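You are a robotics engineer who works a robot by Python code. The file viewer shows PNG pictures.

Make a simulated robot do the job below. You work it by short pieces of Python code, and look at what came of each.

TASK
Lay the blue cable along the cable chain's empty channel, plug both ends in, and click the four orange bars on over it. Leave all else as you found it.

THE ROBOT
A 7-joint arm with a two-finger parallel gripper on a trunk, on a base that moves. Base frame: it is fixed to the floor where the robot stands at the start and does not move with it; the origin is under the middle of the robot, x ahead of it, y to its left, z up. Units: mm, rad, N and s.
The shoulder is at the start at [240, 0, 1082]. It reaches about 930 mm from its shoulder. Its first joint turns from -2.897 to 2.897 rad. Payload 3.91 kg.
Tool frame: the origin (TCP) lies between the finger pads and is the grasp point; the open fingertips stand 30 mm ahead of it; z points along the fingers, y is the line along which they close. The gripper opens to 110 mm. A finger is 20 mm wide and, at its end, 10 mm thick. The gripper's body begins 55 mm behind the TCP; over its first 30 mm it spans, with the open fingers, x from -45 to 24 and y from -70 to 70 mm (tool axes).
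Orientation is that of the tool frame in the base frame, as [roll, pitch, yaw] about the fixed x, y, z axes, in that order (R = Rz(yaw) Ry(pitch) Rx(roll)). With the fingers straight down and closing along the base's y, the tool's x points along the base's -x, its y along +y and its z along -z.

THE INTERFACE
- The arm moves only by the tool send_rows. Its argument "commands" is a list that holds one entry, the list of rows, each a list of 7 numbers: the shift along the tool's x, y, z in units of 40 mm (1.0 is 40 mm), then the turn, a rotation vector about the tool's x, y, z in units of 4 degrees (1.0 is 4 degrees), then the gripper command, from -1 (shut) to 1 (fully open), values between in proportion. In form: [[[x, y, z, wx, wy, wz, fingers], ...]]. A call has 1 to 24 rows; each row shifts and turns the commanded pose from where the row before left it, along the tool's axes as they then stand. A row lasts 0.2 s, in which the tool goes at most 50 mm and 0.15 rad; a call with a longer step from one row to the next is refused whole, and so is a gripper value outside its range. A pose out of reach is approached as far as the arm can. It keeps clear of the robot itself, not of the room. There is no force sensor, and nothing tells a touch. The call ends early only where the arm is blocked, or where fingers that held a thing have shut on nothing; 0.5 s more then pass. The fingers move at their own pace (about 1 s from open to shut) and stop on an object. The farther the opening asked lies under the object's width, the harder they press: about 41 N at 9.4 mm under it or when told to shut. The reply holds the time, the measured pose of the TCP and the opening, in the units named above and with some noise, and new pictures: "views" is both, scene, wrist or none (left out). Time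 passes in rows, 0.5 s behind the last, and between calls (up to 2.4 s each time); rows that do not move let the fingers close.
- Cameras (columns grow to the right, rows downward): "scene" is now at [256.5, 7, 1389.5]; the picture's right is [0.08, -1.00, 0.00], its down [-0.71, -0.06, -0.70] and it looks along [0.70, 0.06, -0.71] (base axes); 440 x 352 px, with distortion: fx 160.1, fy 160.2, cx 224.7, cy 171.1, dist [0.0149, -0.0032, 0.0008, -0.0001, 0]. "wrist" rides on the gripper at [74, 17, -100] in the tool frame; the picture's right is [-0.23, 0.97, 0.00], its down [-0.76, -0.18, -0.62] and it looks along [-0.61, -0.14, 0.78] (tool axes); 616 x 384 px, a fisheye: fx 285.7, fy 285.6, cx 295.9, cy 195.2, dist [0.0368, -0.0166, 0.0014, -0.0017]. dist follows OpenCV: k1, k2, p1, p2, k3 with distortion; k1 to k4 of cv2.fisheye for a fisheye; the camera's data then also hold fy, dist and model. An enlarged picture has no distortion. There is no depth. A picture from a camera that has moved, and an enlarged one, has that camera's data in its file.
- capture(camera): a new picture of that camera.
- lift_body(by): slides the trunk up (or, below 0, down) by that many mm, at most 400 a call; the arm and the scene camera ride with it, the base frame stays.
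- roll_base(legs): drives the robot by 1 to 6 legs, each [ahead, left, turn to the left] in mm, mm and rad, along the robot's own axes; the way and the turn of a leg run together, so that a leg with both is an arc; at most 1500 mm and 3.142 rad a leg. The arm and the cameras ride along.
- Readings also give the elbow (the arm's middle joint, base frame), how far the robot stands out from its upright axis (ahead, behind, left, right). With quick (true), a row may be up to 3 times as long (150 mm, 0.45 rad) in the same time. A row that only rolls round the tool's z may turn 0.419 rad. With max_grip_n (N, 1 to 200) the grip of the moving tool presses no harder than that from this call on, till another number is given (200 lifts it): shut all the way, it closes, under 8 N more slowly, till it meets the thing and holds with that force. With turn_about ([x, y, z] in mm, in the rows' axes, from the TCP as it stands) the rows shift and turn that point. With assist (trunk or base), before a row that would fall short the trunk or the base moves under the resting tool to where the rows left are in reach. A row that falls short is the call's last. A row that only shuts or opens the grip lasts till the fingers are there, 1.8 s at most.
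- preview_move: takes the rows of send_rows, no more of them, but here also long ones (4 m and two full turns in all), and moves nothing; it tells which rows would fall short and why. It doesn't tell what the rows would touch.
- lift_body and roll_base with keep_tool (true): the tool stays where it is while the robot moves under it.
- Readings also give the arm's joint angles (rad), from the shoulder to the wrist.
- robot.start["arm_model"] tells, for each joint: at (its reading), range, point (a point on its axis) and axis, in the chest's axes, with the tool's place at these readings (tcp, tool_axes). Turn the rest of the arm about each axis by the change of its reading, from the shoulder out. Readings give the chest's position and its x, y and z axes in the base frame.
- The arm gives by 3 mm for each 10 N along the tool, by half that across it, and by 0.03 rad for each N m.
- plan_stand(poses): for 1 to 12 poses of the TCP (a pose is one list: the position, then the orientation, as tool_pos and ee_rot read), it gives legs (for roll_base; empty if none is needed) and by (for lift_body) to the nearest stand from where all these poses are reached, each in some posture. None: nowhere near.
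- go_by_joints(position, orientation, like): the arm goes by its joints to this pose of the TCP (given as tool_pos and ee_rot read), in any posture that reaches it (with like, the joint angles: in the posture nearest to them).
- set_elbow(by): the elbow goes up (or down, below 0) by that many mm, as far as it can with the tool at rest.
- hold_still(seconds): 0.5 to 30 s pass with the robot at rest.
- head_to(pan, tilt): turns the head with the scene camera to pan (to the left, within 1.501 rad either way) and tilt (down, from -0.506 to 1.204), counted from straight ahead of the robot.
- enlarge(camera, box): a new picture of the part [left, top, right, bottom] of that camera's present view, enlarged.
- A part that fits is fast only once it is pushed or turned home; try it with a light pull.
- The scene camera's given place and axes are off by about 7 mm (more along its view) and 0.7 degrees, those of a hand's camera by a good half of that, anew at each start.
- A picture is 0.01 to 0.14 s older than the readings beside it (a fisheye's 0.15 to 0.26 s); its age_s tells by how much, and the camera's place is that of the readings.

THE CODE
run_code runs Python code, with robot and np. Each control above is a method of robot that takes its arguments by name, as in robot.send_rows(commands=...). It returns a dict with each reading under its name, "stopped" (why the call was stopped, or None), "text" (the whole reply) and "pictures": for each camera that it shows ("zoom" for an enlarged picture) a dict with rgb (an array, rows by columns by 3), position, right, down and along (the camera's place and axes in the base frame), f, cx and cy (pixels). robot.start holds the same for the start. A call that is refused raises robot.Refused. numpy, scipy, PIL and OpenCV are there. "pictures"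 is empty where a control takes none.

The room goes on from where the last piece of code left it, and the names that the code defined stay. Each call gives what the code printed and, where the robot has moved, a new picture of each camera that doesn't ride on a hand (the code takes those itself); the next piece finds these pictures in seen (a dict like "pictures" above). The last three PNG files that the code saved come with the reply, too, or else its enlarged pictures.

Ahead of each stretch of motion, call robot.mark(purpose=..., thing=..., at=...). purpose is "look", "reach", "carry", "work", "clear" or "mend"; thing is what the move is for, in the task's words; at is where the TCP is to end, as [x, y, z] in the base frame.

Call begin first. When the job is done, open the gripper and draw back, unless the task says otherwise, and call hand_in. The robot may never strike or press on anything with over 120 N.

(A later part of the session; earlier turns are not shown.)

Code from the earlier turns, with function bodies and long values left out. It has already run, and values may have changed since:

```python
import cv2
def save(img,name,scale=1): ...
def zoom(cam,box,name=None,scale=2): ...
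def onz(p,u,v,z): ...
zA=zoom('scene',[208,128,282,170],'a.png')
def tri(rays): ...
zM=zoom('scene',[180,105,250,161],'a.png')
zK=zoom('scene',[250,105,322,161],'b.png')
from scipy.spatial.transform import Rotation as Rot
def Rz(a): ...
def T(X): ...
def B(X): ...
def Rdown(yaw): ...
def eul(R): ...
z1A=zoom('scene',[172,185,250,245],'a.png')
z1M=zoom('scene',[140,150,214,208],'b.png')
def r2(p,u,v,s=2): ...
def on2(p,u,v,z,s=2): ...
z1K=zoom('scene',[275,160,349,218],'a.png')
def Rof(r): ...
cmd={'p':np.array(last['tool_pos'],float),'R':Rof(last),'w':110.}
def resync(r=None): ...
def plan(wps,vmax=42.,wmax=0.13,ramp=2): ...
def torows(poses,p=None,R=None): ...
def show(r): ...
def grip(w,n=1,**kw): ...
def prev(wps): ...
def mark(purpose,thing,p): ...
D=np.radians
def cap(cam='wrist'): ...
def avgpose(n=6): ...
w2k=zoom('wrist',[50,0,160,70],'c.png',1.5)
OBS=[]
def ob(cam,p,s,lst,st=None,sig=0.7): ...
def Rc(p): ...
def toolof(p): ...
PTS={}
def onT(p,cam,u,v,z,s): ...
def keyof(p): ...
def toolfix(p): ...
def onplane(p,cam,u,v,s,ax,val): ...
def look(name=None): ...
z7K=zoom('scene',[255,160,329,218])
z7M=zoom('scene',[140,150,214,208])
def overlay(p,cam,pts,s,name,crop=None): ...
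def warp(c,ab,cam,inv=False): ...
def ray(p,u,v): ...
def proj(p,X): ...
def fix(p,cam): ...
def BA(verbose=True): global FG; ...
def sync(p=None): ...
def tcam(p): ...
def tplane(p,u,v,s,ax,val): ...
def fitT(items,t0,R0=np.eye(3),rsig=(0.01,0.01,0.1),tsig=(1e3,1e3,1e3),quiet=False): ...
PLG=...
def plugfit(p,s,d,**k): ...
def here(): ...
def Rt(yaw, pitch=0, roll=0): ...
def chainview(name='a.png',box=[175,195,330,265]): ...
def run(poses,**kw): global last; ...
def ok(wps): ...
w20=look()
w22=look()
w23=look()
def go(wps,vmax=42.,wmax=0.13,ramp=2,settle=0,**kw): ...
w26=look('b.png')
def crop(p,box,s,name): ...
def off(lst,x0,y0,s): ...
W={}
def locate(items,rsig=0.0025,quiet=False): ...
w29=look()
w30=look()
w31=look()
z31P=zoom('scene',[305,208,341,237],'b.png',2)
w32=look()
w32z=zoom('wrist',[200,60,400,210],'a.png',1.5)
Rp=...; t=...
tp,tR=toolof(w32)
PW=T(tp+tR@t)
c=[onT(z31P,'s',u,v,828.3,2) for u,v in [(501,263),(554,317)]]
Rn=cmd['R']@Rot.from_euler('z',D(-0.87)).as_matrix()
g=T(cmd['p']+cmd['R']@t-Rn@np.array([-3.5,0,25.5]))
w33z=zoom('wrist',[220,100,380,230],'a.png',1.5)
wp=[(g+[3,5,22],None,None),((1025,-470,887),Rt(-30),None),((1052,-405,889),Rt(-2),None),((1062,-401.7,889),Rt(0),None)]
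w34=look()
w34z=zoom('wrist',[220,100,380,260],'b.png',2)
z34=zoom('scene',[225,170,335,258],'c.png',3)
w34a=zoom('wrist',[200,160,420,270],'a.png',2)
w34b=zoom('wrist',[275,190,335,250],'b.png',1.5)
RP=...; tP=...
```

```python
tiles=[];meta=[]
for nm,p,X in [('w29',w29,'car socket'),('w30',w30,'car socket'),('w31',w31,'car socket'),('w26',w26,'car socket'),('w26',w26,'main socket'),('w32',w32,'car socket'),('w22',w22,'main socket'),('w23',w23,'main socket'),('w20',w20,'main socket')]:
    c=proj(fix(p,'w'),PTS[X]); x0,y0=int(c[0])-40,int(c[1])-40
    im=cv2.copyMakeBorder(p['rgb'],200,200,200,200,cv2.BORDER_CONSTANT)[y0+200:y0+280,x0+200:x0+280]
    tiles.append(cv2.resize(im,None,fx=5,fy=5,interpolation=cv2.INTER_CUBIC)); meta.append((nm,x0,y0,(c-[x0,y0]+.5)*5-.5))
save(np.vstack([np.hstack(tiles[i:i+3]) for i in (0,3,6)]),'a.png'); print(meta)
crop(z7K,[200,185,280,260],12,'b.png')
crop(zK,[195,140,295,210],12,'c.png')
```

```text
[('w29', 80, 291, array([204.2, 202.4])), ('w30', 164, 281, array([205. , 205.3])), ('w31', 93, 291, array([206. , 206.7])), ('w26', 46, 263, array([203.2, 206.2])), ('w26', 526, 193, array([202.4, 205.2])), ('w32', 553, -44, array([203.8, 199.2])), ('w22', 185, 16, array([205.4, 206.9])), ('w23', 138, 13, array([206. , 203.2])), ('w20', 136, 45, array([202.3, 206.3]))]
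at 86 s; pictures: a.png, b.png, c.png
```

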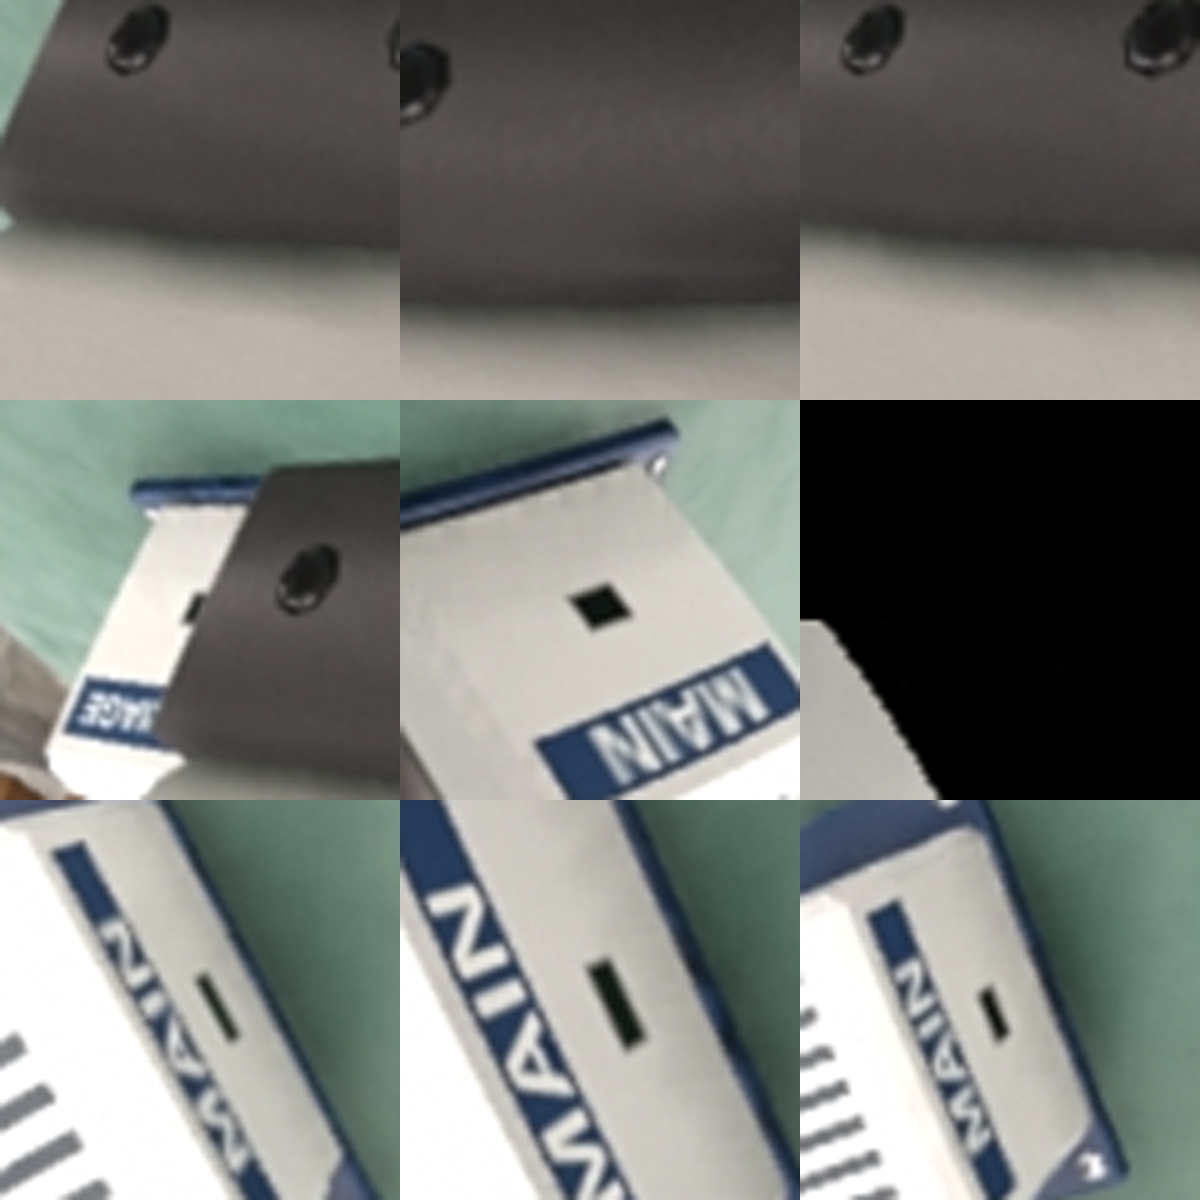

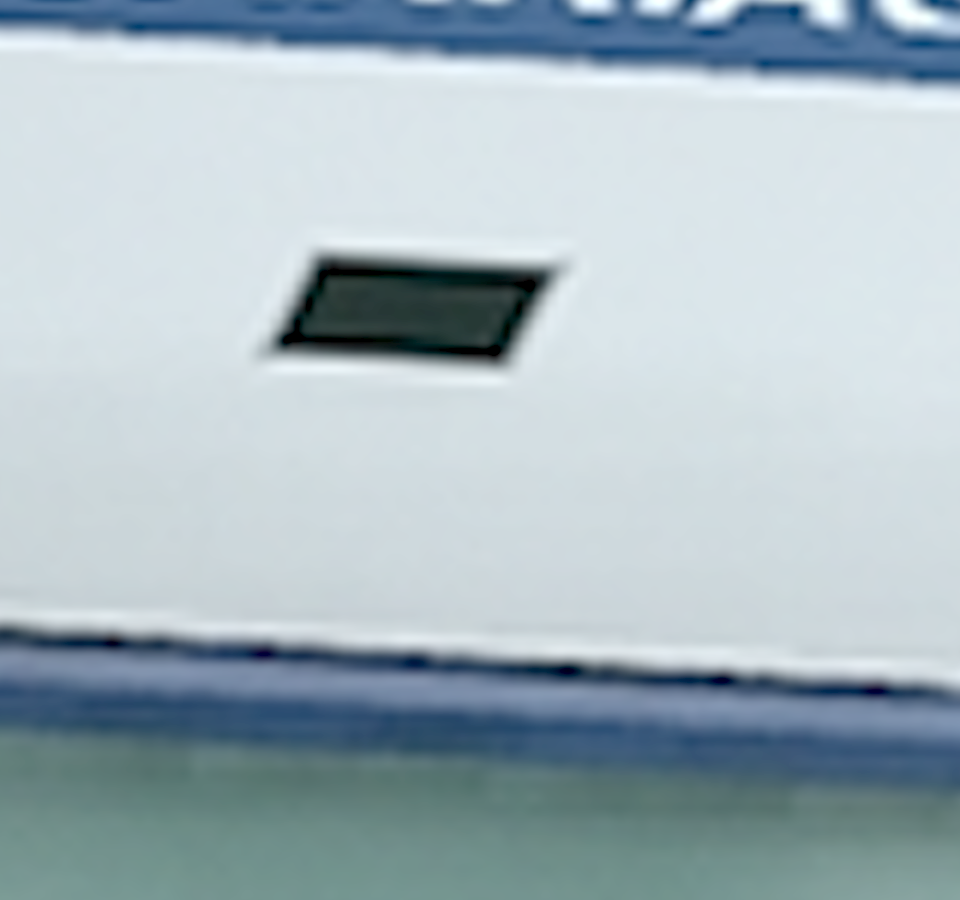

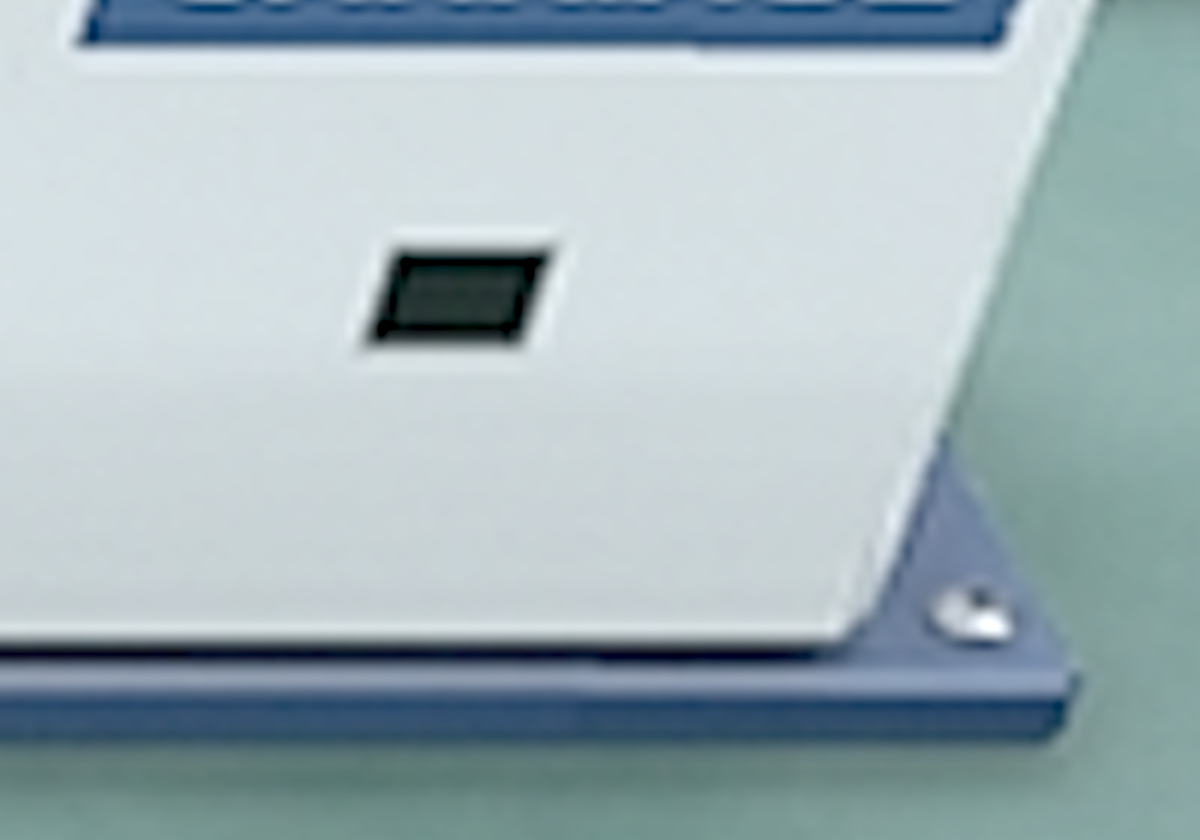

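```python
crop(w22,[120,0,300,140],7,'a.png')
crop(w20,[110,20,230,140],9,'b.png')
crop(w26,[490,180,616,320],8,'c.png')
```

```text
at 86 s; pictures: a.png, b.png, c.png
```

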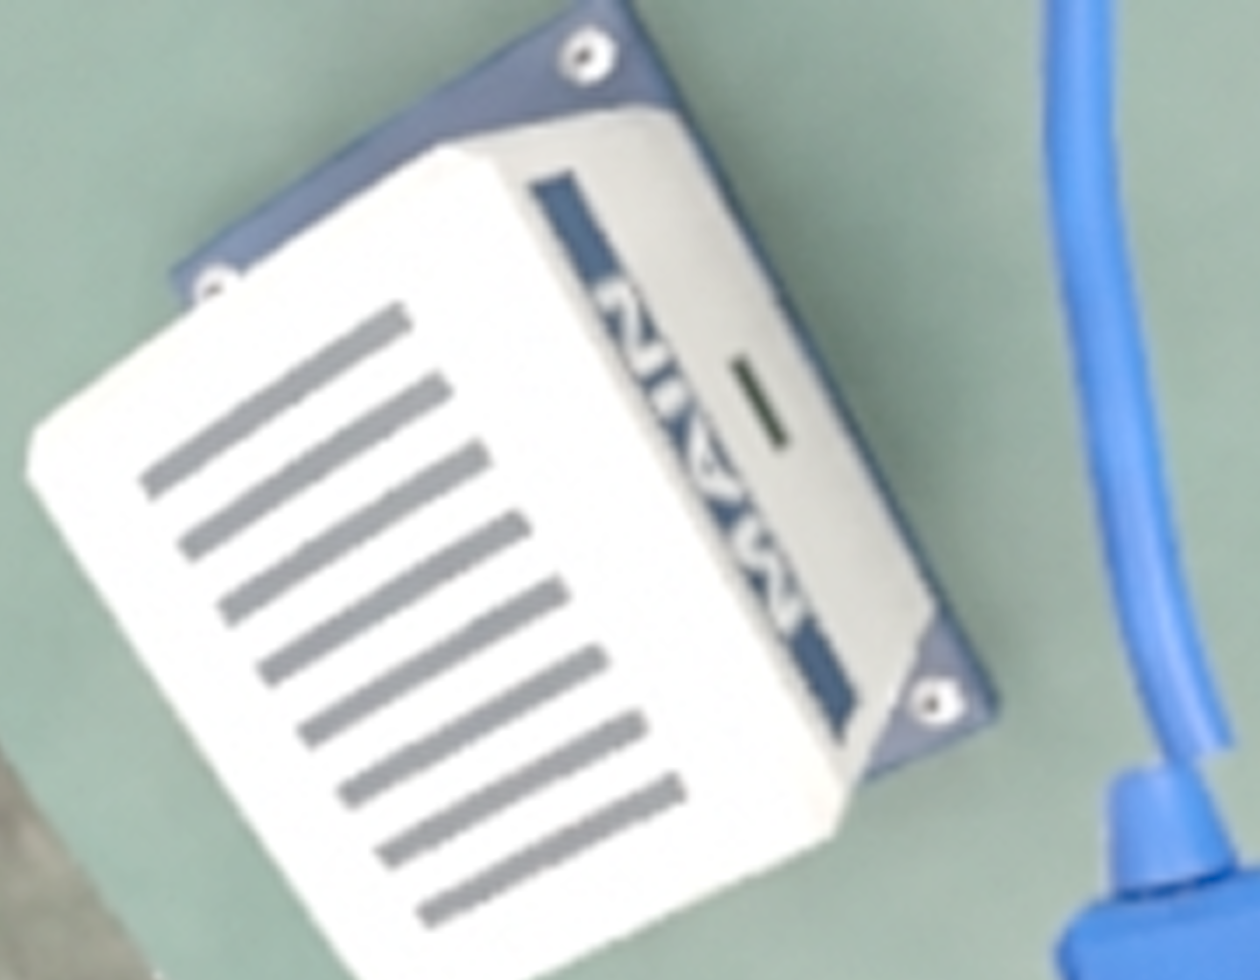

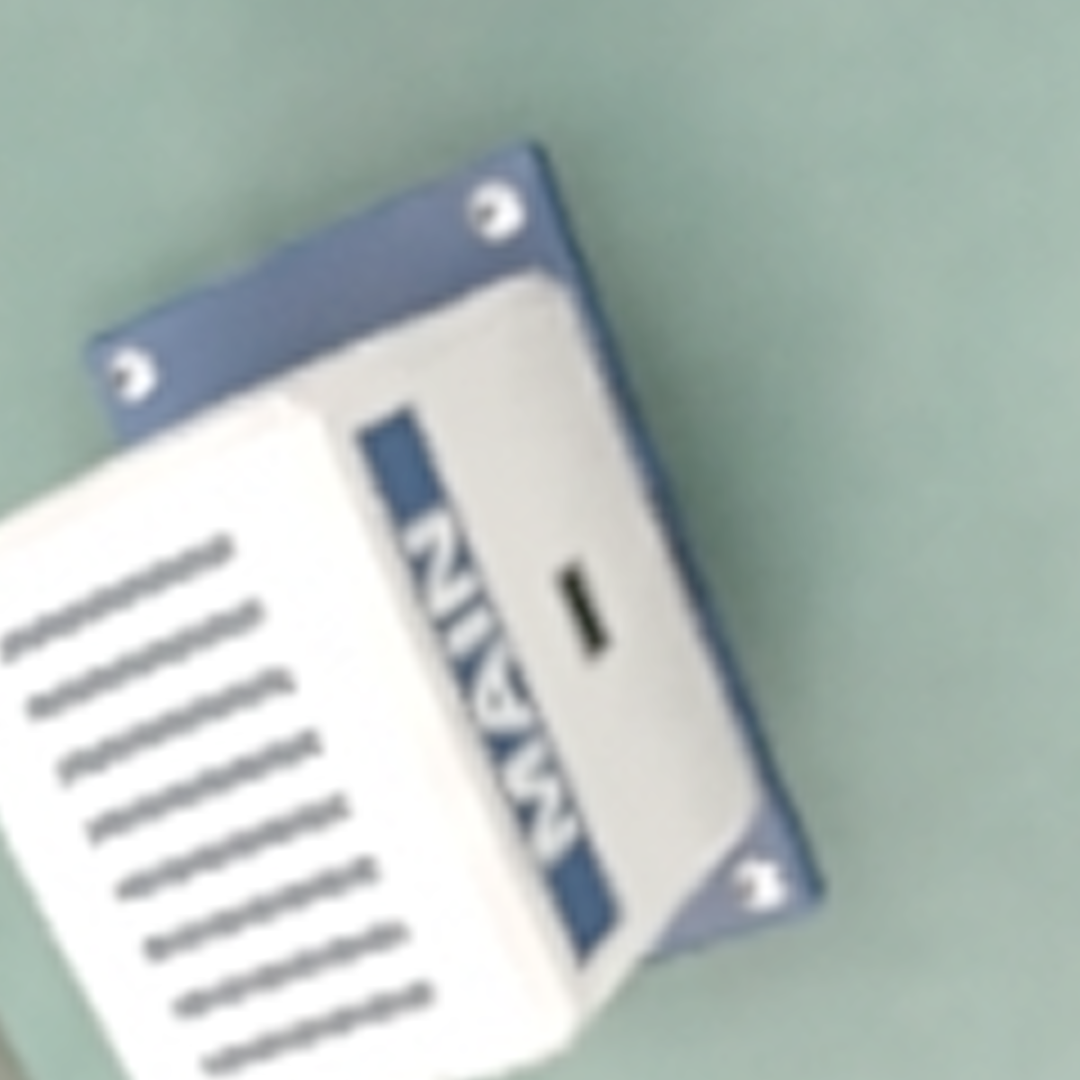

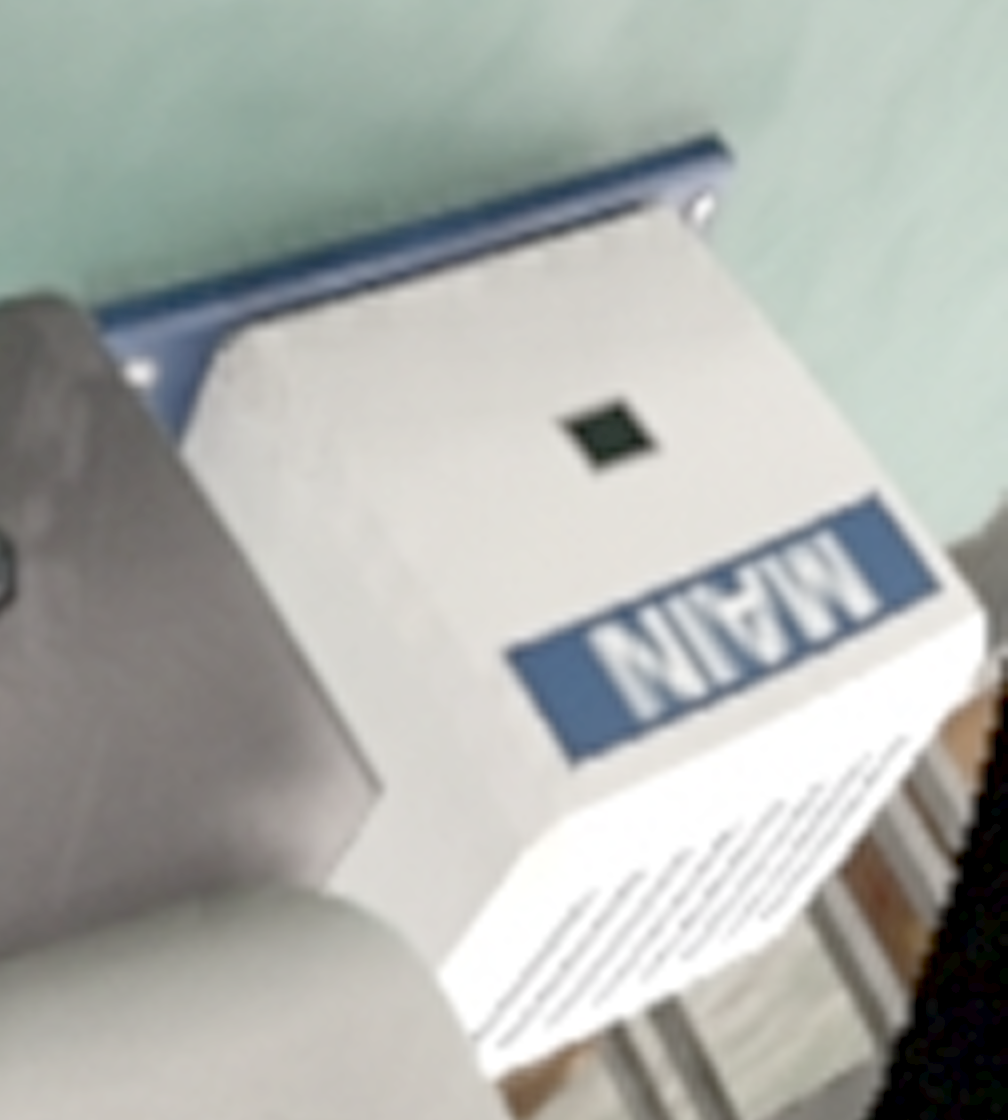

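```python
new=[]
for o in OBS:
    if isinstance(o[4],str) and 'screw' in o[4]:
        if any(o[1] is q for q in (z1M,z1K,z1A)): continue
        if any(o[1] is q for q in (zM,zK,zA)): o=o[:3]+(o[3]-1.5,)+o[4:]
    new.append(o)
OBS[:]=new
ob('w',w22,7,off([('main screw FR',584,57),('main screw FL',932,704),('main screw BR',214,292),('main socket',760,404),('main v8F',406,312),('main v8B',143,490),('main v1F',682,783),('main v1B',422,920),('main labTR',528,186),('main labBR',572,171),('main labTL',841,744),('main labBL',861,698)],120,0,7),sig=0.25)
ob('w',w20,9,off([('main screw FR',487,214),('main screw FL',750,888),('main screw BR',119,379),('main socket',584,611),('main v8F',233,546),('main v1F',434,992),('main labTR',355,432),('main labBR',413,402),('main labTL',582,971),('main labBL',623,914)],110,20,9),sig=0.25)
ob('w',w26,8,off([('main socket',609,433),('main labBR',501,655),('main labTR',574,769),('main labBL',877,490),('main labTL',944,587),('main screw FL',706,212)],490,180,8),sig=0.3)
ob('s',z7M,3,[('main labTL',204,542),('main labTR',535,561),('main labBR',552,613),('main labBL',227,594)])
ob('s',z7K,12,off([('car sTR',564,266),('car sBR',505,366)],200,185,12),sig=.4)
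ob('s',zK,12,off([('car sTR',558,247),('car sBR',522,347)],195,140,12),sig=.4)
ob('w',w34b,1.5,[('car sBR',403,535),('car sTR',406,666)],sig=1.5)
ob('w',w34a,2,[('car screw FL',1038,467),('car plFR',155,579),('car boxFL',922,448)],sig=.7)
ob('w',w2k,1.5,[('car plFR',386,511),('car screw BR',814,280)],sig=1.2)
OBS[:]=[o for o in OBS if o[4] not in('car screw BR','car boxFL')]
ob('s',z34,3,[('@s1',679,273),('@s2',741,277),('@s3',894,287),('@s4',956,290)],st=(w34,16.6))
BA(['main','car','pegF1','pegF8'])
tp,tR=toolfix(w34); print('tool',T(tp),T(toolof(w34)[0]),np.round(np.degrees(T(Rot.from_matrix(tR@cmd['R'].T).as_rotvec())),2).tolist())
def rel(a,b): return T(PTS[a]-PTS[b])
print(rel('main socket','main screw FL'),rel('main socket','main screw FR'))
uf=T(PTS['car screw FL'])[0]+(rel('main socket','main screw FL')[0]+rel('main socket','main screw FR')[0])/2
print(uf,[onplane(z7K,'s',u+2400,v+2220,12,0,uf) for u,v in [(316,252),(564,266),(505,366),(265,353)]])
print([onplane(w34b,'w',u,v,1.5,0,uf) for u,v in [(403,535),(406,666),(389,527),(393,681)]],'box corner',onplane(w34a,'w',922,448,2,0,uf+.4))
print('plug tip top-left corner',T(tp+tR@(tP+RP@PLG['tl'])),'centre',T(tp+tR@tP))
```

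```text
scene [-2.7 -0.3 -4.6] [-0.3, 0.33, 0.01] wrist [-0.2 -1.9  5.4] [0.33, 0.07, 0.05] sd [0.2 0.4 0.8] [0.11, 0.09, 0.08] finger [ 9.4  0.7 29.9] int [0.0047, -0.0019, 0.0054] cost 80.0 199
car plFR [1114.8 -465.4  825. ] [0.7 0.7 1. ]
car sBR [1113.2 -408.4  857.4] [1.1 0.7 1.2]
car sTR [1112.6 -408.3  867.2] [1.1 0.7 1.2]
car screw BL [1190.7 -344.6  827.6] [0.8 0.7 1. ]
car screw FL [1121.4 -344.6  827.6] [0.7 0.7 1. ]
car screw FR [1121.5 -458.6  827.6] [0.8 0.7 1. ]
car socket [1112.3 -401.6  862.6] [1.  0.8 1. ]
car v1B [1167.4 -369.7  912.9] [0.8 0.7 0.9]
car v1F [1127.8 -369.6  912.9] [0.7 0.6 0.9]
car v8B [1167.3 -433.1  912.9] [0.8 0.7 0.9]
car v8F [1127.9 -432.9  912.9] [0.8 0.7 0.9]
main labBL [1112.6  174.1  886.2] [0.8 0.8 1.1]
main labBR [1112.3   99.   886.6] [0.7 0.7 1. ]
main labTL [1112.3  174.3  903.4] [0.8 0.8 1.1]
main labTR [1112.1   99.1  904. ] [0.7 0.7 1. ]
main screw BR [1190.4   80.   827.6] [0.8 0.8 1. ]
main screw FL [1121.4  193.4  827.6] [0.8 0.9 1. ]
main screw FR [1121.1   80.1  827.6] [0.7 0.7 1. ]
main socket [1112.7  136.8  862.6] [0.8 0.8 1. ]
main v1B [1167.4  168.2  912.9] [0.8 0.8 0.9]
main v1F [1128.1  167.9  912.9] [0.7 0.8 0.9]
main v8B [1167.6  105.3  912.9] [0.7 0.7 0.9]
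main v8F [1128.1  105.2  912.9] [0.7 0.7 0.9]
pegF1 [961.5  -2.9 853.6] [0.6 0.6 1. ]
pegF8 [ 961.3 -261.   853.6] [0.7 0.6 1. ]
tool [1063.  -400.6  887.6] [1062.9 -401.8  889.3] [0.17, -0.11, -0.09]
[ -8.7 -56.6  35.1] [-8.5 56.7 35. ]
1112.826475247807 [array([1112.8, -394.9,  867.1]), array([1112.8, -408.5,  867.2]), array([1112.8, -408.2,  857.7]), array([1112.8, -394.9,  857.5])]
[array([1112.8, -408.3,  857.9]), array([1112.8, -408.4,  866.9]), array([1112.8, -409.1,  857.1]), array([1112.8, -409. ,  867.8])] box corner [1113.2 -359.4  829.5]
plug tip top-left corner [1091.2 -406.6  866.1] centre [1066.2 -400.6  862.6]
at 86 s; pictures: none, as the robot has not moved
```

```python
for i in range(8):
    v=np.mean([T(PTS['pegF%d'%(k+1)])[1]+ (k//2)*79.8+(k%2)*19 for k in range(8)])-(i//2)*79.8-(i%2)*19
    W['F%d'%(i+1)]=np.array([961.4,v,853.6]);W['B%d'%(i+1)]=np.array([1005.4,v,853.6])
for n in ('FL','FR','BL','BR'): W['s'+n]=T(PTS['plate screw '+n])
print(W['F1'],W['F8'],T(PTS['pegB1']),T(PTS['pegB8']))
cmd['p']=tp; h=here()
go([(h+[19,-1.1,-0.2],None,None)],vmax=10,ramp=1,settle=4)
w35=look(); w35a=zoom('wrist',[200,140,420,270],'a.png',2); w35b=zoom('wrist',[275,175,335,235],'b.png',1.5)
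```

```text
[961.4  -2.8 853.6] [ 961.4 -261.2  853.6] [1005.5   -3.3  853.5] [1005.2 -261.2  853.7]
t 87.4 pos [1080.3 -402.   888.8] err [-1.7 -0.4  1.4] angerr [0.02, -0.11, -0.14] w 16.6 stopped None q [-0.387, 1.417, 1.623, 1.705, -1.41, -1.539, -1.328] elbow [ 961.5  -63.6 1109.6]
cam-tool [1080.1 -403.6  887.2] read [1080.3 -402.   888.8] cmd [1082.  -401.7  887.4]
at 87 s; pictures: scene, a.png, b.png
```

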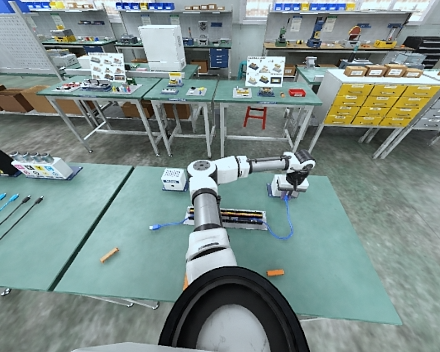

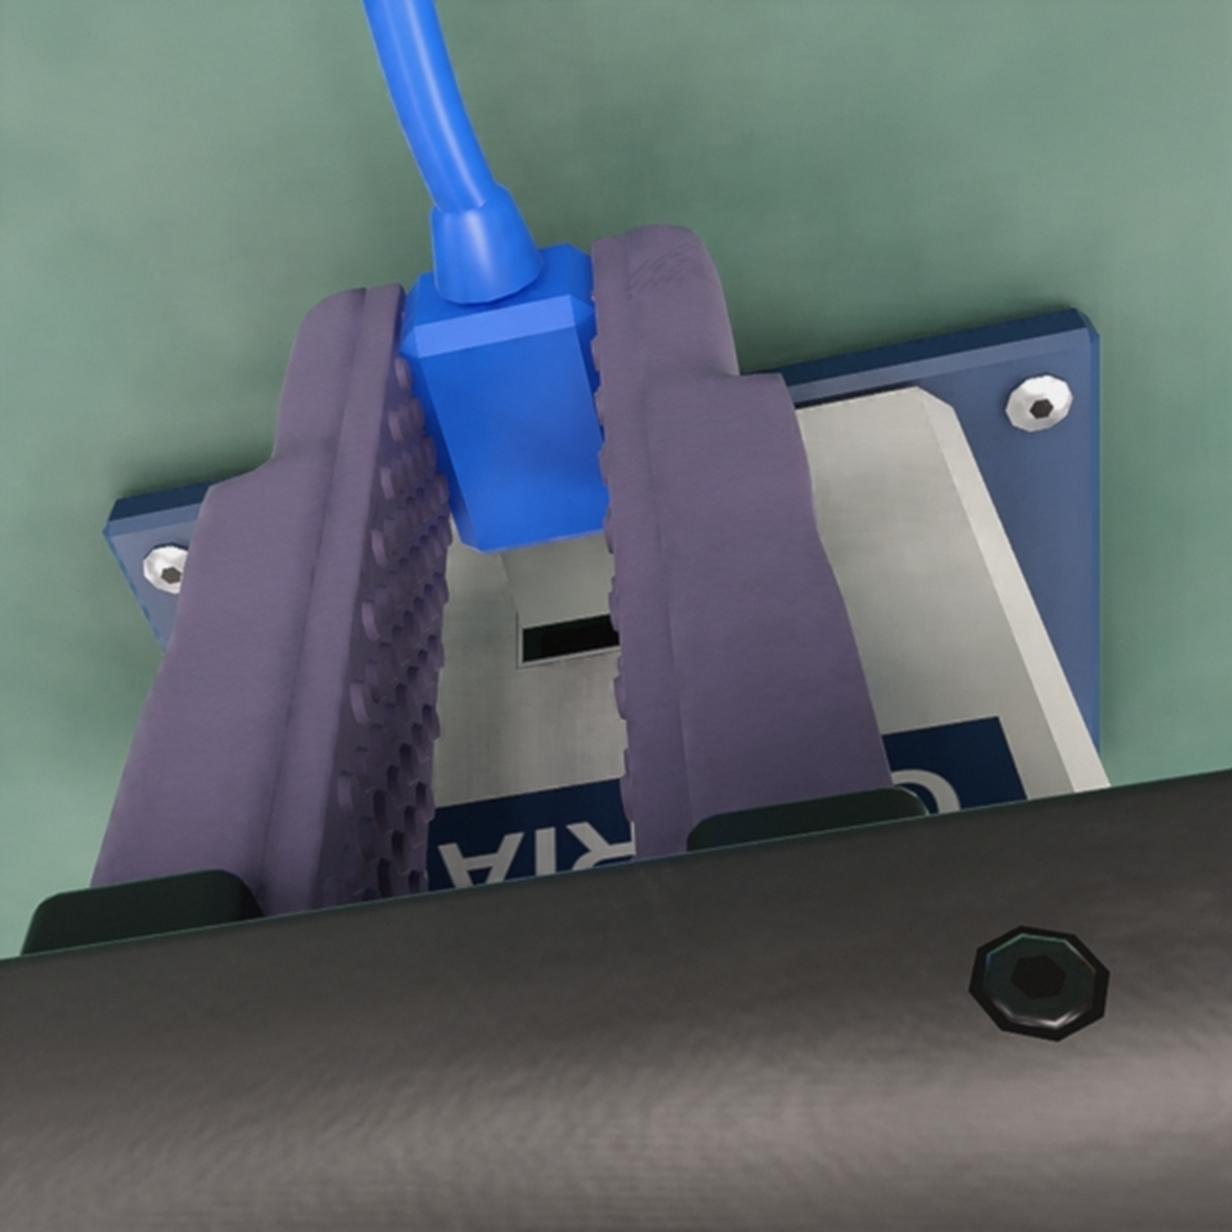

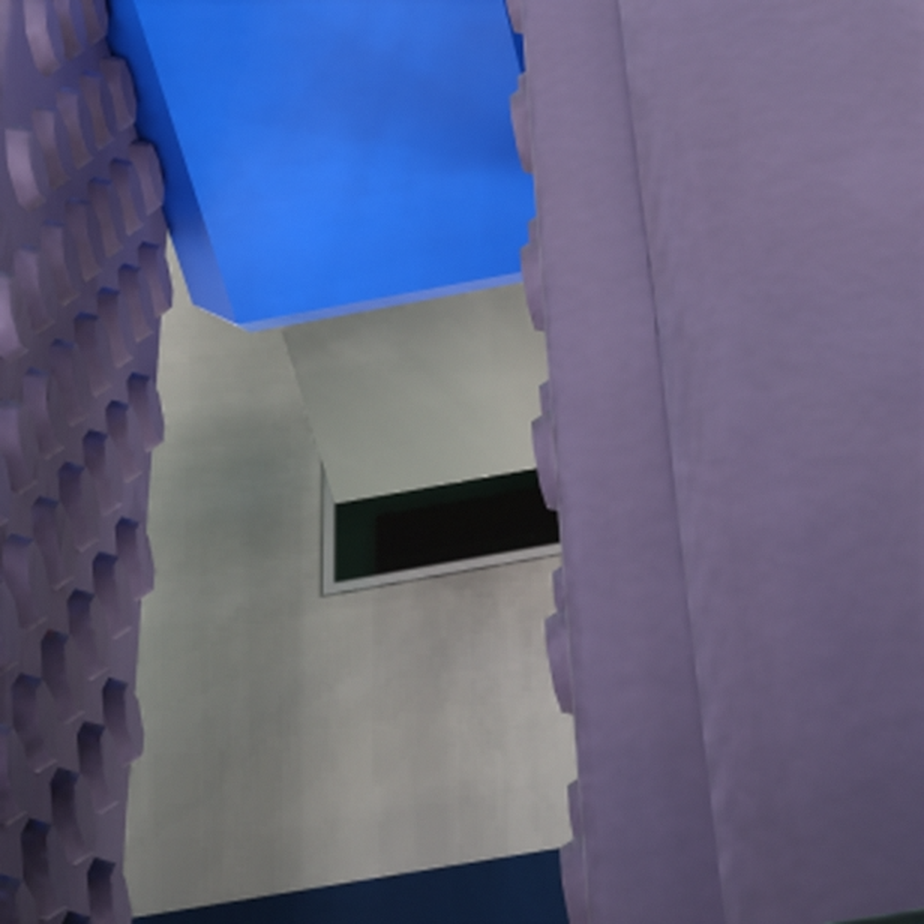

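```python
for n in ('car screw FL','car screw FR','main screw FL','main screw FR','main labBL','main labBR'): W[n]=T(PTS[n])
W['car labBL']=W['main labBL']+T(PTS['car socket']-PTS['main socket'])*[0,1,0]+[0.15,0,0]
W['car sTR']=np.array([1112.8,-408.35,867.0])
tp,tR=locate([(w35a,2,{'car screw FL':(1042,408),'car screw FR':(171,575),'car labBL':(999,716)}),(w35b,1.5,{'car sTR':(335,582)})])
print('plug centre',T(tp+tR@tP),'tip corner',T(tp+tR@(tP+RP@PLG['tl'])),T(tp+tR@tplane(w35b,336,504,1.5,2,tP[2]-4)))
```

```text
tool at [1081.7, -401.37, 886.95] sd [0.3 0.1 0.3] rot vs cmd [0.09, -0.13, -0.18] res [ 0.9 -0.5  0.3  0.5 -1.1  1.8  0.1 -0.7]
plug centre [1084.9 -401.4  861.9] tip corner [1109.8 -407.4  865.4] [1109.2 -407.5  865.9]
at 87 s; pictures: none, as the robot has not moved
```

```python
cmd['p']=tp; h=here()
mark('work','blue cable (right plug into CARRIAGE)',h+[17,-0.25,0.45])
go([(h+[2.5,-0.25,0.45],None,None),(h+[17,-0.25,0.45],None,None)],vmax=3.5,ramp=1,settle=4)
w36=look(); w36a=zoom('wrist',[190,120,430,270],'a.png',2); w36b=zoom('wrist',[275,165,335,225],'b.png',1.5)
```

```text
t 89.5 pos [1094.7 -403.3  890.1] err [-4.  -1.7  2.7] angerr [-0.09, 0.34, -0.31] w 16.6 stopped None q [-0.368, 1.414, 1.613, 1.642, -1.419, -1.545, -1.281] elbow [ 963.5  -66.  1108.8]
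cam-tool [1095.2 -404.1  889.3] read [1094.7 -403.3  890.1] cmd [1098.7 -401.6  887.4]
at 90 s; pictures: scene, a.png, b.png
```

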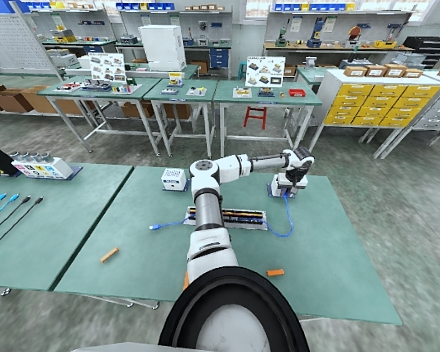

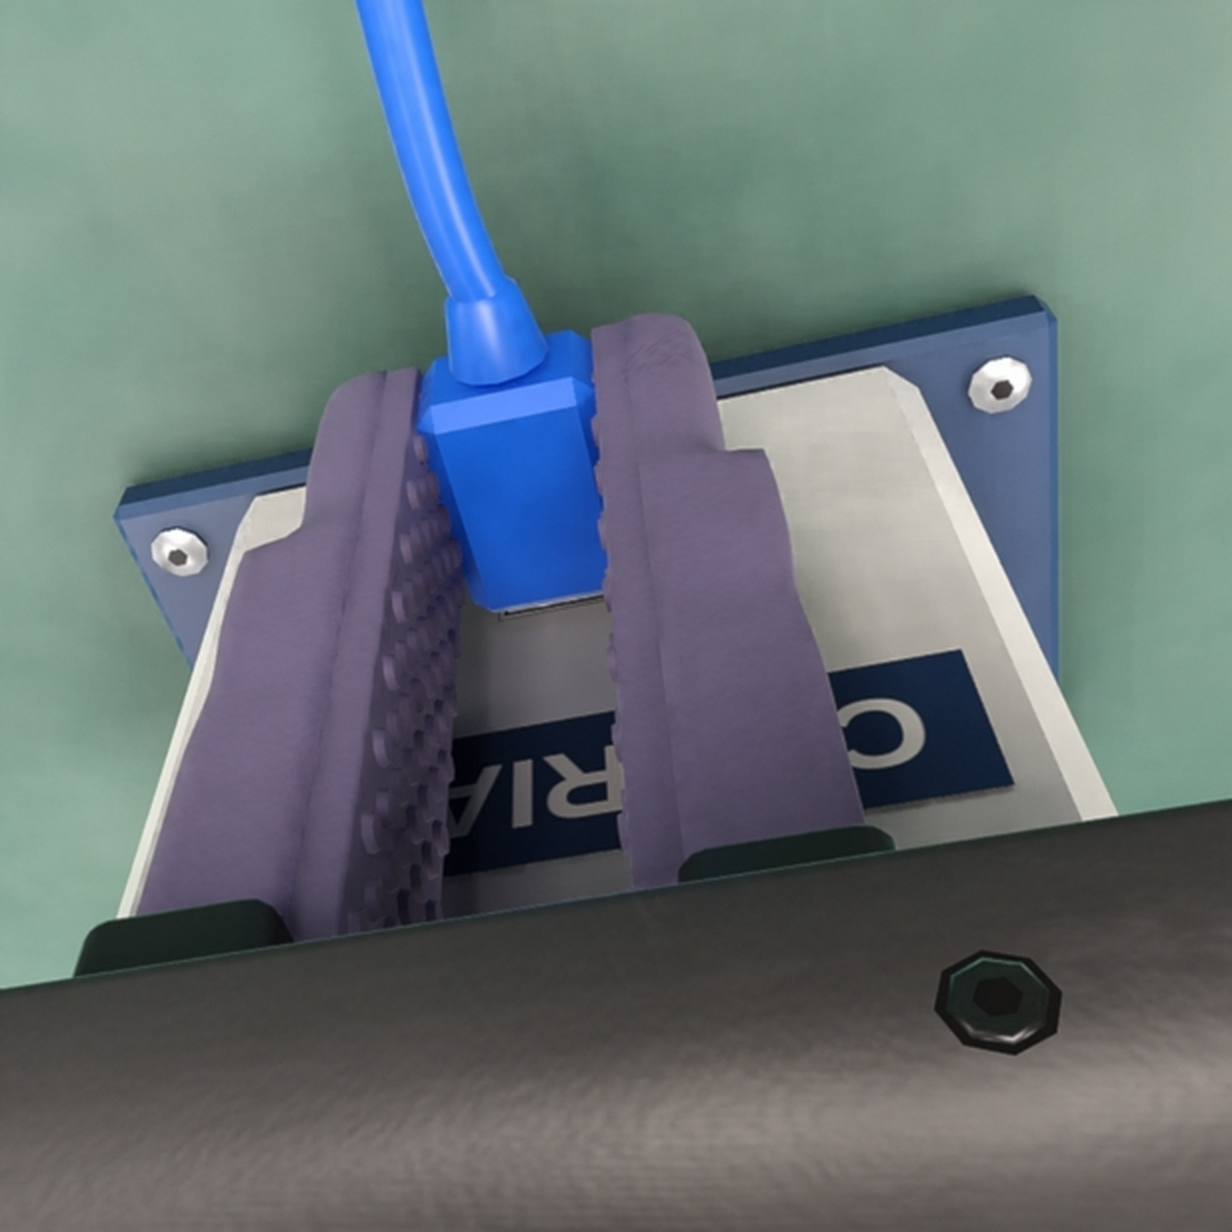

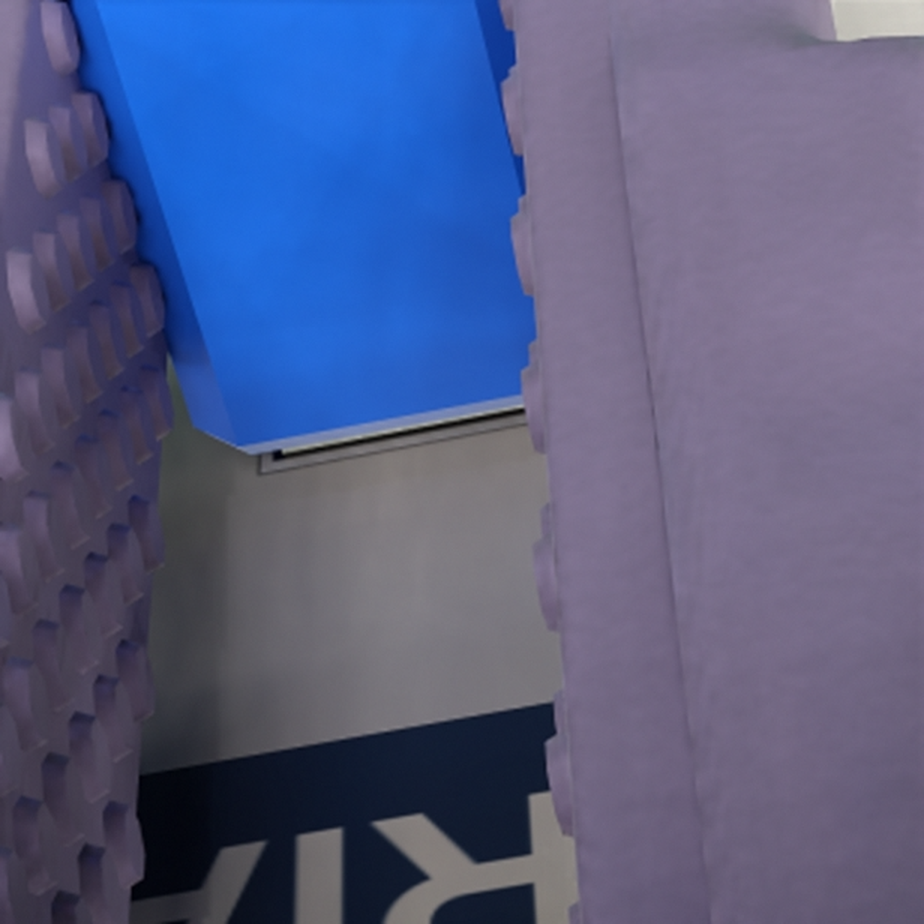

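```python
tp,tR=locate([(w36a,2,{'car screw FL':(1003,390),'car screw FR':(177,558),'car labBL':(961,649)}),(w36b,1.5,{'car sTR':(273,461)})])
print('plug centre',T(tp+tR@tP))
go([(here()+[2.2,0,0],None,None)],vmax=2,ramp=1,settle=4)
w37=look(); w37a=zoom('wrist',[190,120,430,270],'a.png',2); w37b=zoom('wrist',[275,165,335,225],'b.png',1.5)
```

```text
tool at [1095.96, -401.9, 887.34] sd [0.3 0.1 0.3] rot vs cmd [0.12, 0.37, -0.4] res [ 0.8 -0.9  0.9  0.3 -0.8  1.6 -0.1 -0.4]
plug centre [1098.9 -401.9  862.3]
t 91.0 pos [1096.2 -403.6  887.9] err [-4.7 -2.   0.5] angerr [0.15, 0.57, -0.25] w 16.6 stopped None q [-0.365, 1.414, 1.611, 1.634, -1.421, -1.546, -1.276] elbow [ 962.1  -68.2 1108.6]
cam-tool [1095.6 -404.   889.9] read [1096.2 -403.6  887.9] cmd [1100.9 -401.6  887.4]
at 91 s; pictures: scene, a.png, b.png
```

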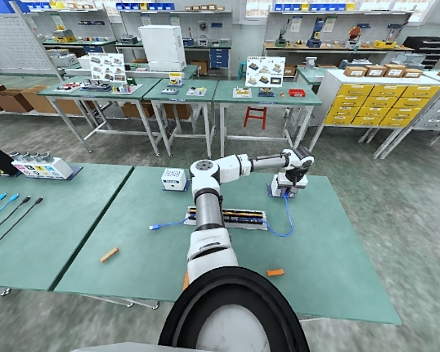

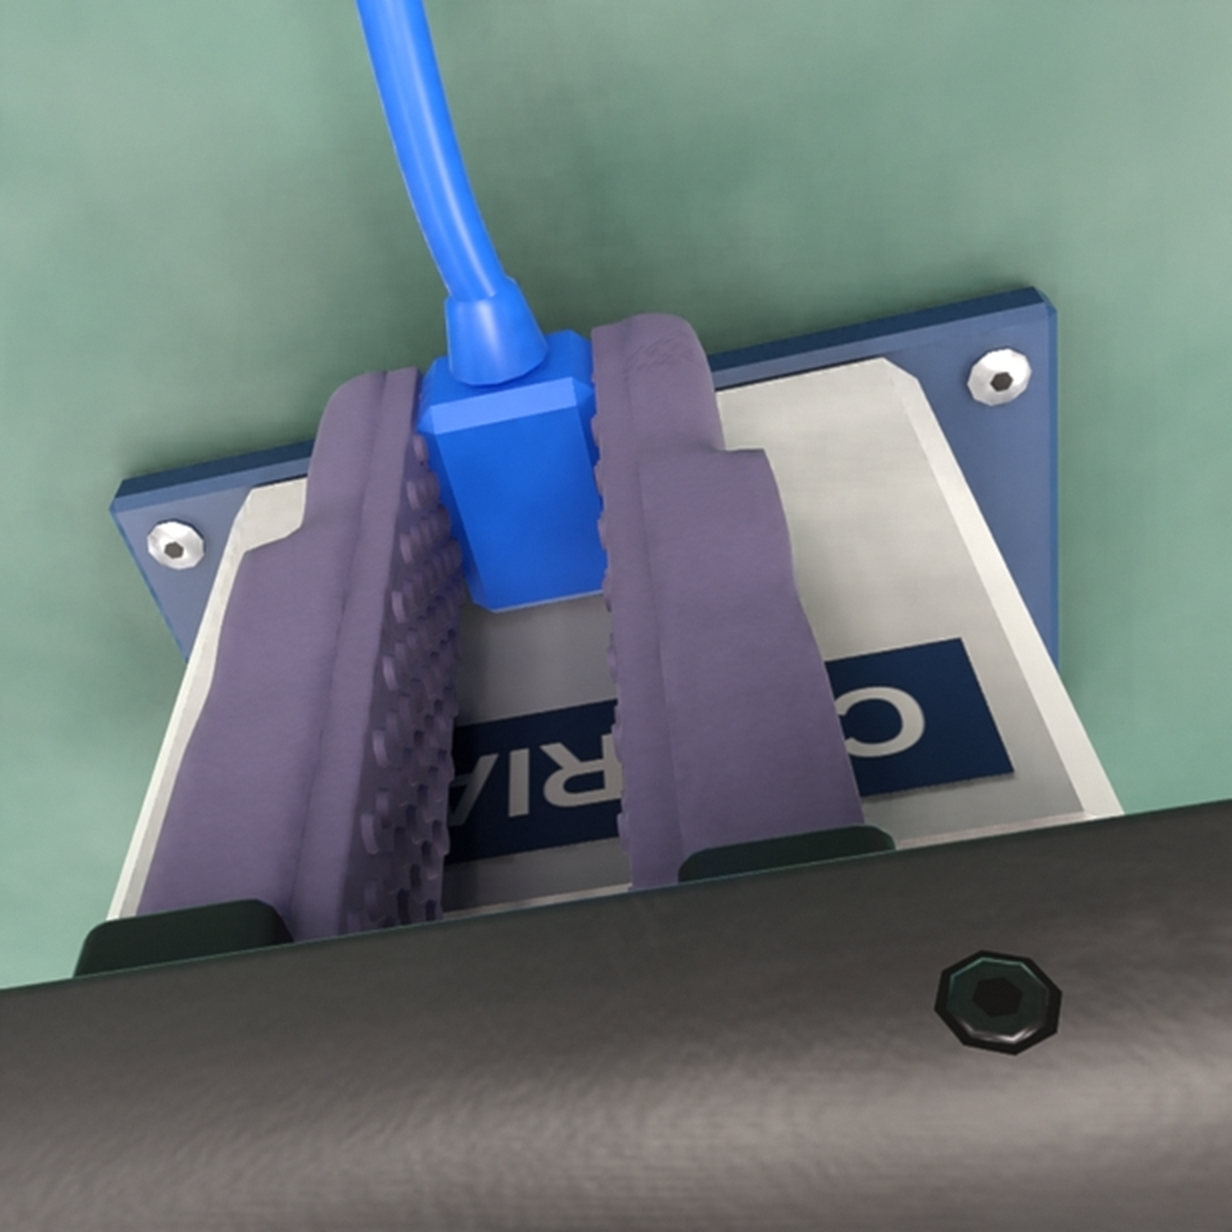

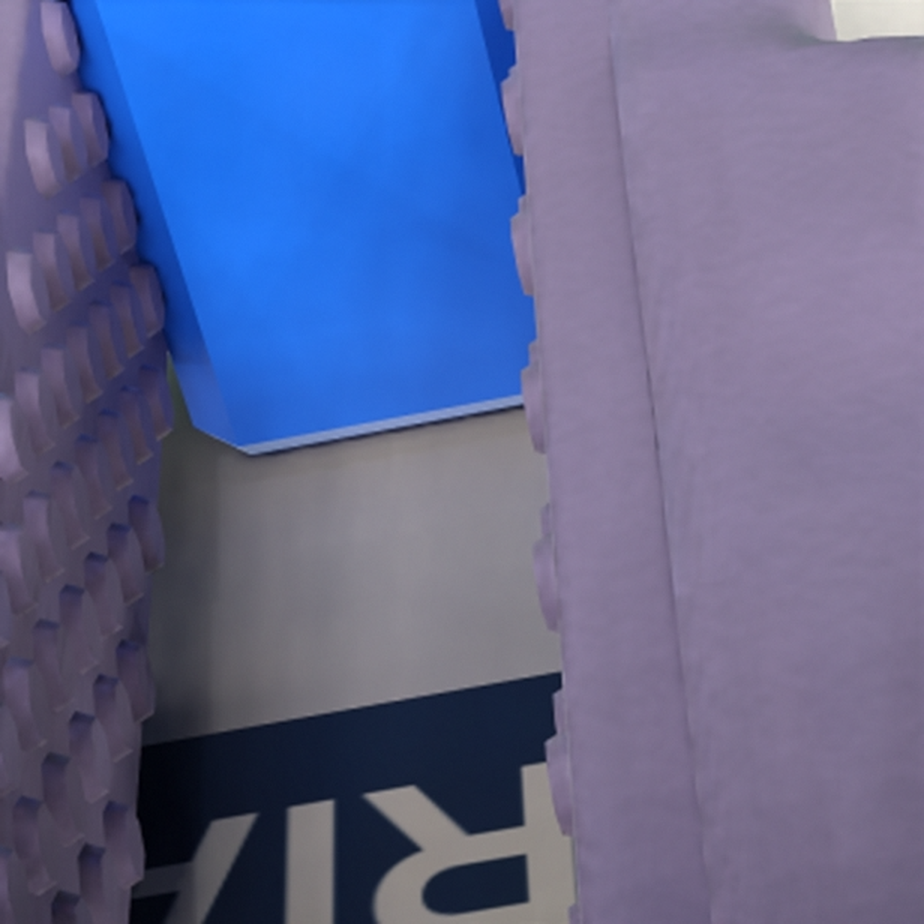

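```python
def hexes(p,s,guess):
    """refine dark hex centres near guesses (scaled px)"""
    g=cv2.cvtColor(p['rgb'],cv2.COLOR_RGB2GRAY).astype(float);out={}
    for n,(u,v) in guess.items():
        x,y=(u+.5)/s-.5,(v+.5)/s-.5
        dog=cv2.GaussianBlur(g,(0,0),7)-cv2.GaussianBlur(g,(0,0),3)
        x0,y0=int(x)-8,int(y)-8;sub=dog[y0:y0+17,x0:x0+17];j,i=np.unravel_index(sub.argmax(),sub.shape);x,y=x0+i,y0+j
        yy,xx=np.mgrid[y-7:y+8,x-7:x+8];sub=g[y-7:y+8,x-7:x+8];m=(np.hypot(xx-x,yy-y)<=7)
        th=(sub[7,7]+np.percentile(sub[m],85))/2;wt=np.clip((th-sub)/20+.5,0,1)*m
        out[n]=(((xx*wt).sum()/wt.sum()+.5)*s-.5,((yy*wt).sum()/wt.sum()+.5)*s-.5)
    return out
G={'car screw FL':(1001,381),'car screw FR':(173,550)}
def plugpos(G):
    z=zoom('wrist',[190,120,430,270]);d=hexes(z,2,G);tp,tR=locate([(z,2,d)],quiet=True)
    print({k:np.round(v,1).tolist() for k,v in d.items()},'plug',np.round(T(tp+tR@tP),2).tolist());return z
plugpos(G)
go([(here()+[1.5,0,0],None,None)],vmax=2,ramp=1,settle=3); plugpos(G); b1=zoom('wrist',[275,165,335,225])
go([(here()+[-6.6,0,0],None,None)],vmax=3.5,ramp=1,settle=4); plugpos(G); b2=zoom('wrist',[275,165,335,225])
save(np.hstack([w37b['rgb'],b1['rgb'],b2['rgb']]),'a.png')
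```

```text
{'car screw FL': [1001.0, 381.6], 'car screw FR': [173.5, 549.9]} plug [1099.99, -401.61, 862.86]
t 92.1 pos [1096.2 -403.5  888. ] err [-6.2 -1.9  0.6] angerr [0.04, 0.69, -0.25] w 16.6 stopped None q [-0.367, 1.412, 1.609, 1.634, -1.422, -1.546, -1.272] elbow [ 962.1  -68.2 1108.6]
{'car screw FL': [1001.5, 381.4], 'car screw FR': [174.5, 550.2]} plug [1100.06, -401.63, 862.78]
t 93.6 pos [1096.  -403.4  887.6] err [ 0.2 -1.8  0.2] angerr [-0.21, -0.17, -0.2] w 16.6 stopped None q [-0.374, 1.422, 1.62, 1.651, -1.417, -1.529, -1.286] elbow [ 963.   -66.5 1111.1]
{'car screw FL': [1002.8, 379.0], 'car screw FR': [173.9, 546.0]} plug [1100.07, -401.58, 862.46]
at 94 s; pictures: scene, a.png
```

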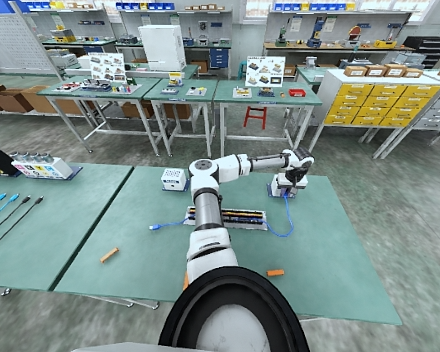

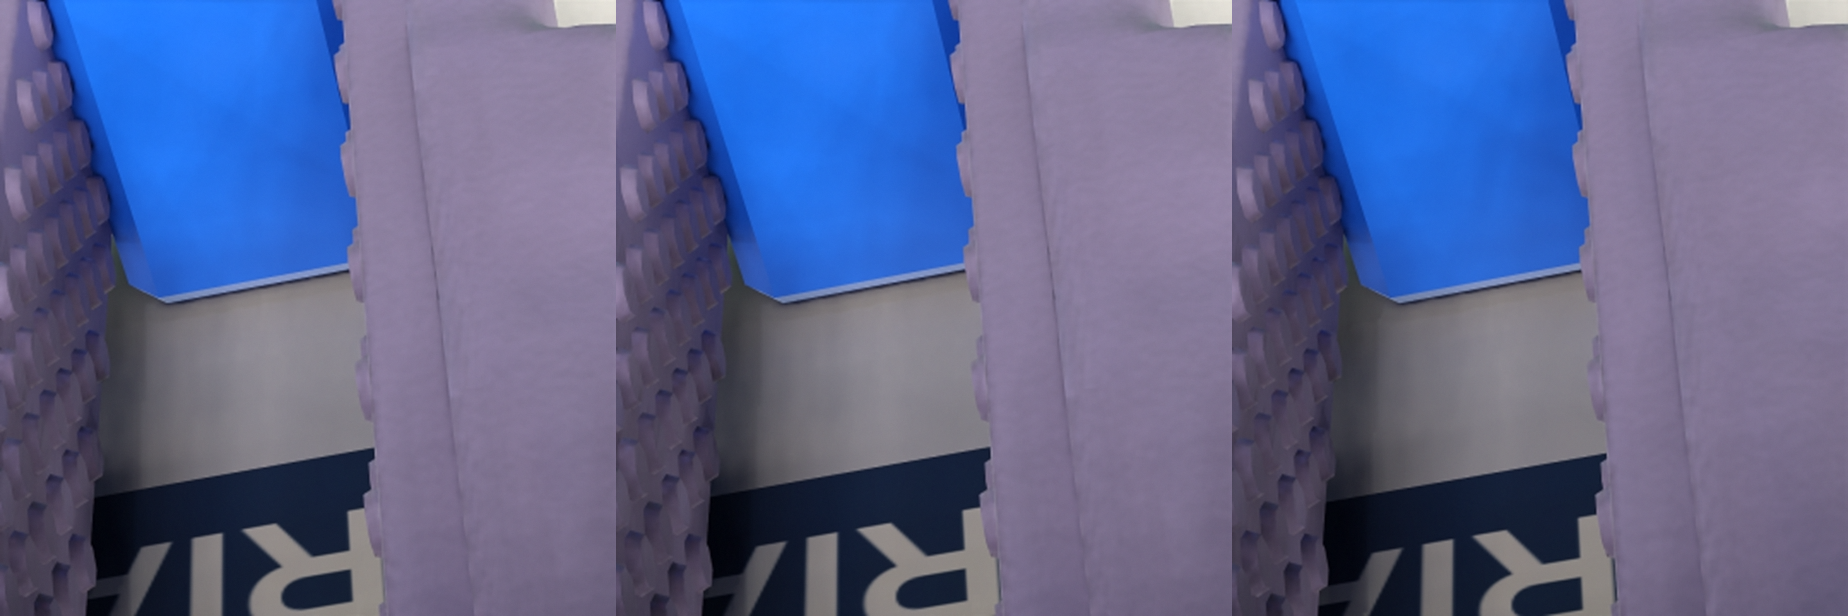

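```python
z38P=zoom('scene',[142,208,192,248],'a.png',2)
```

```text
at 94 s; pictures: a.png
```

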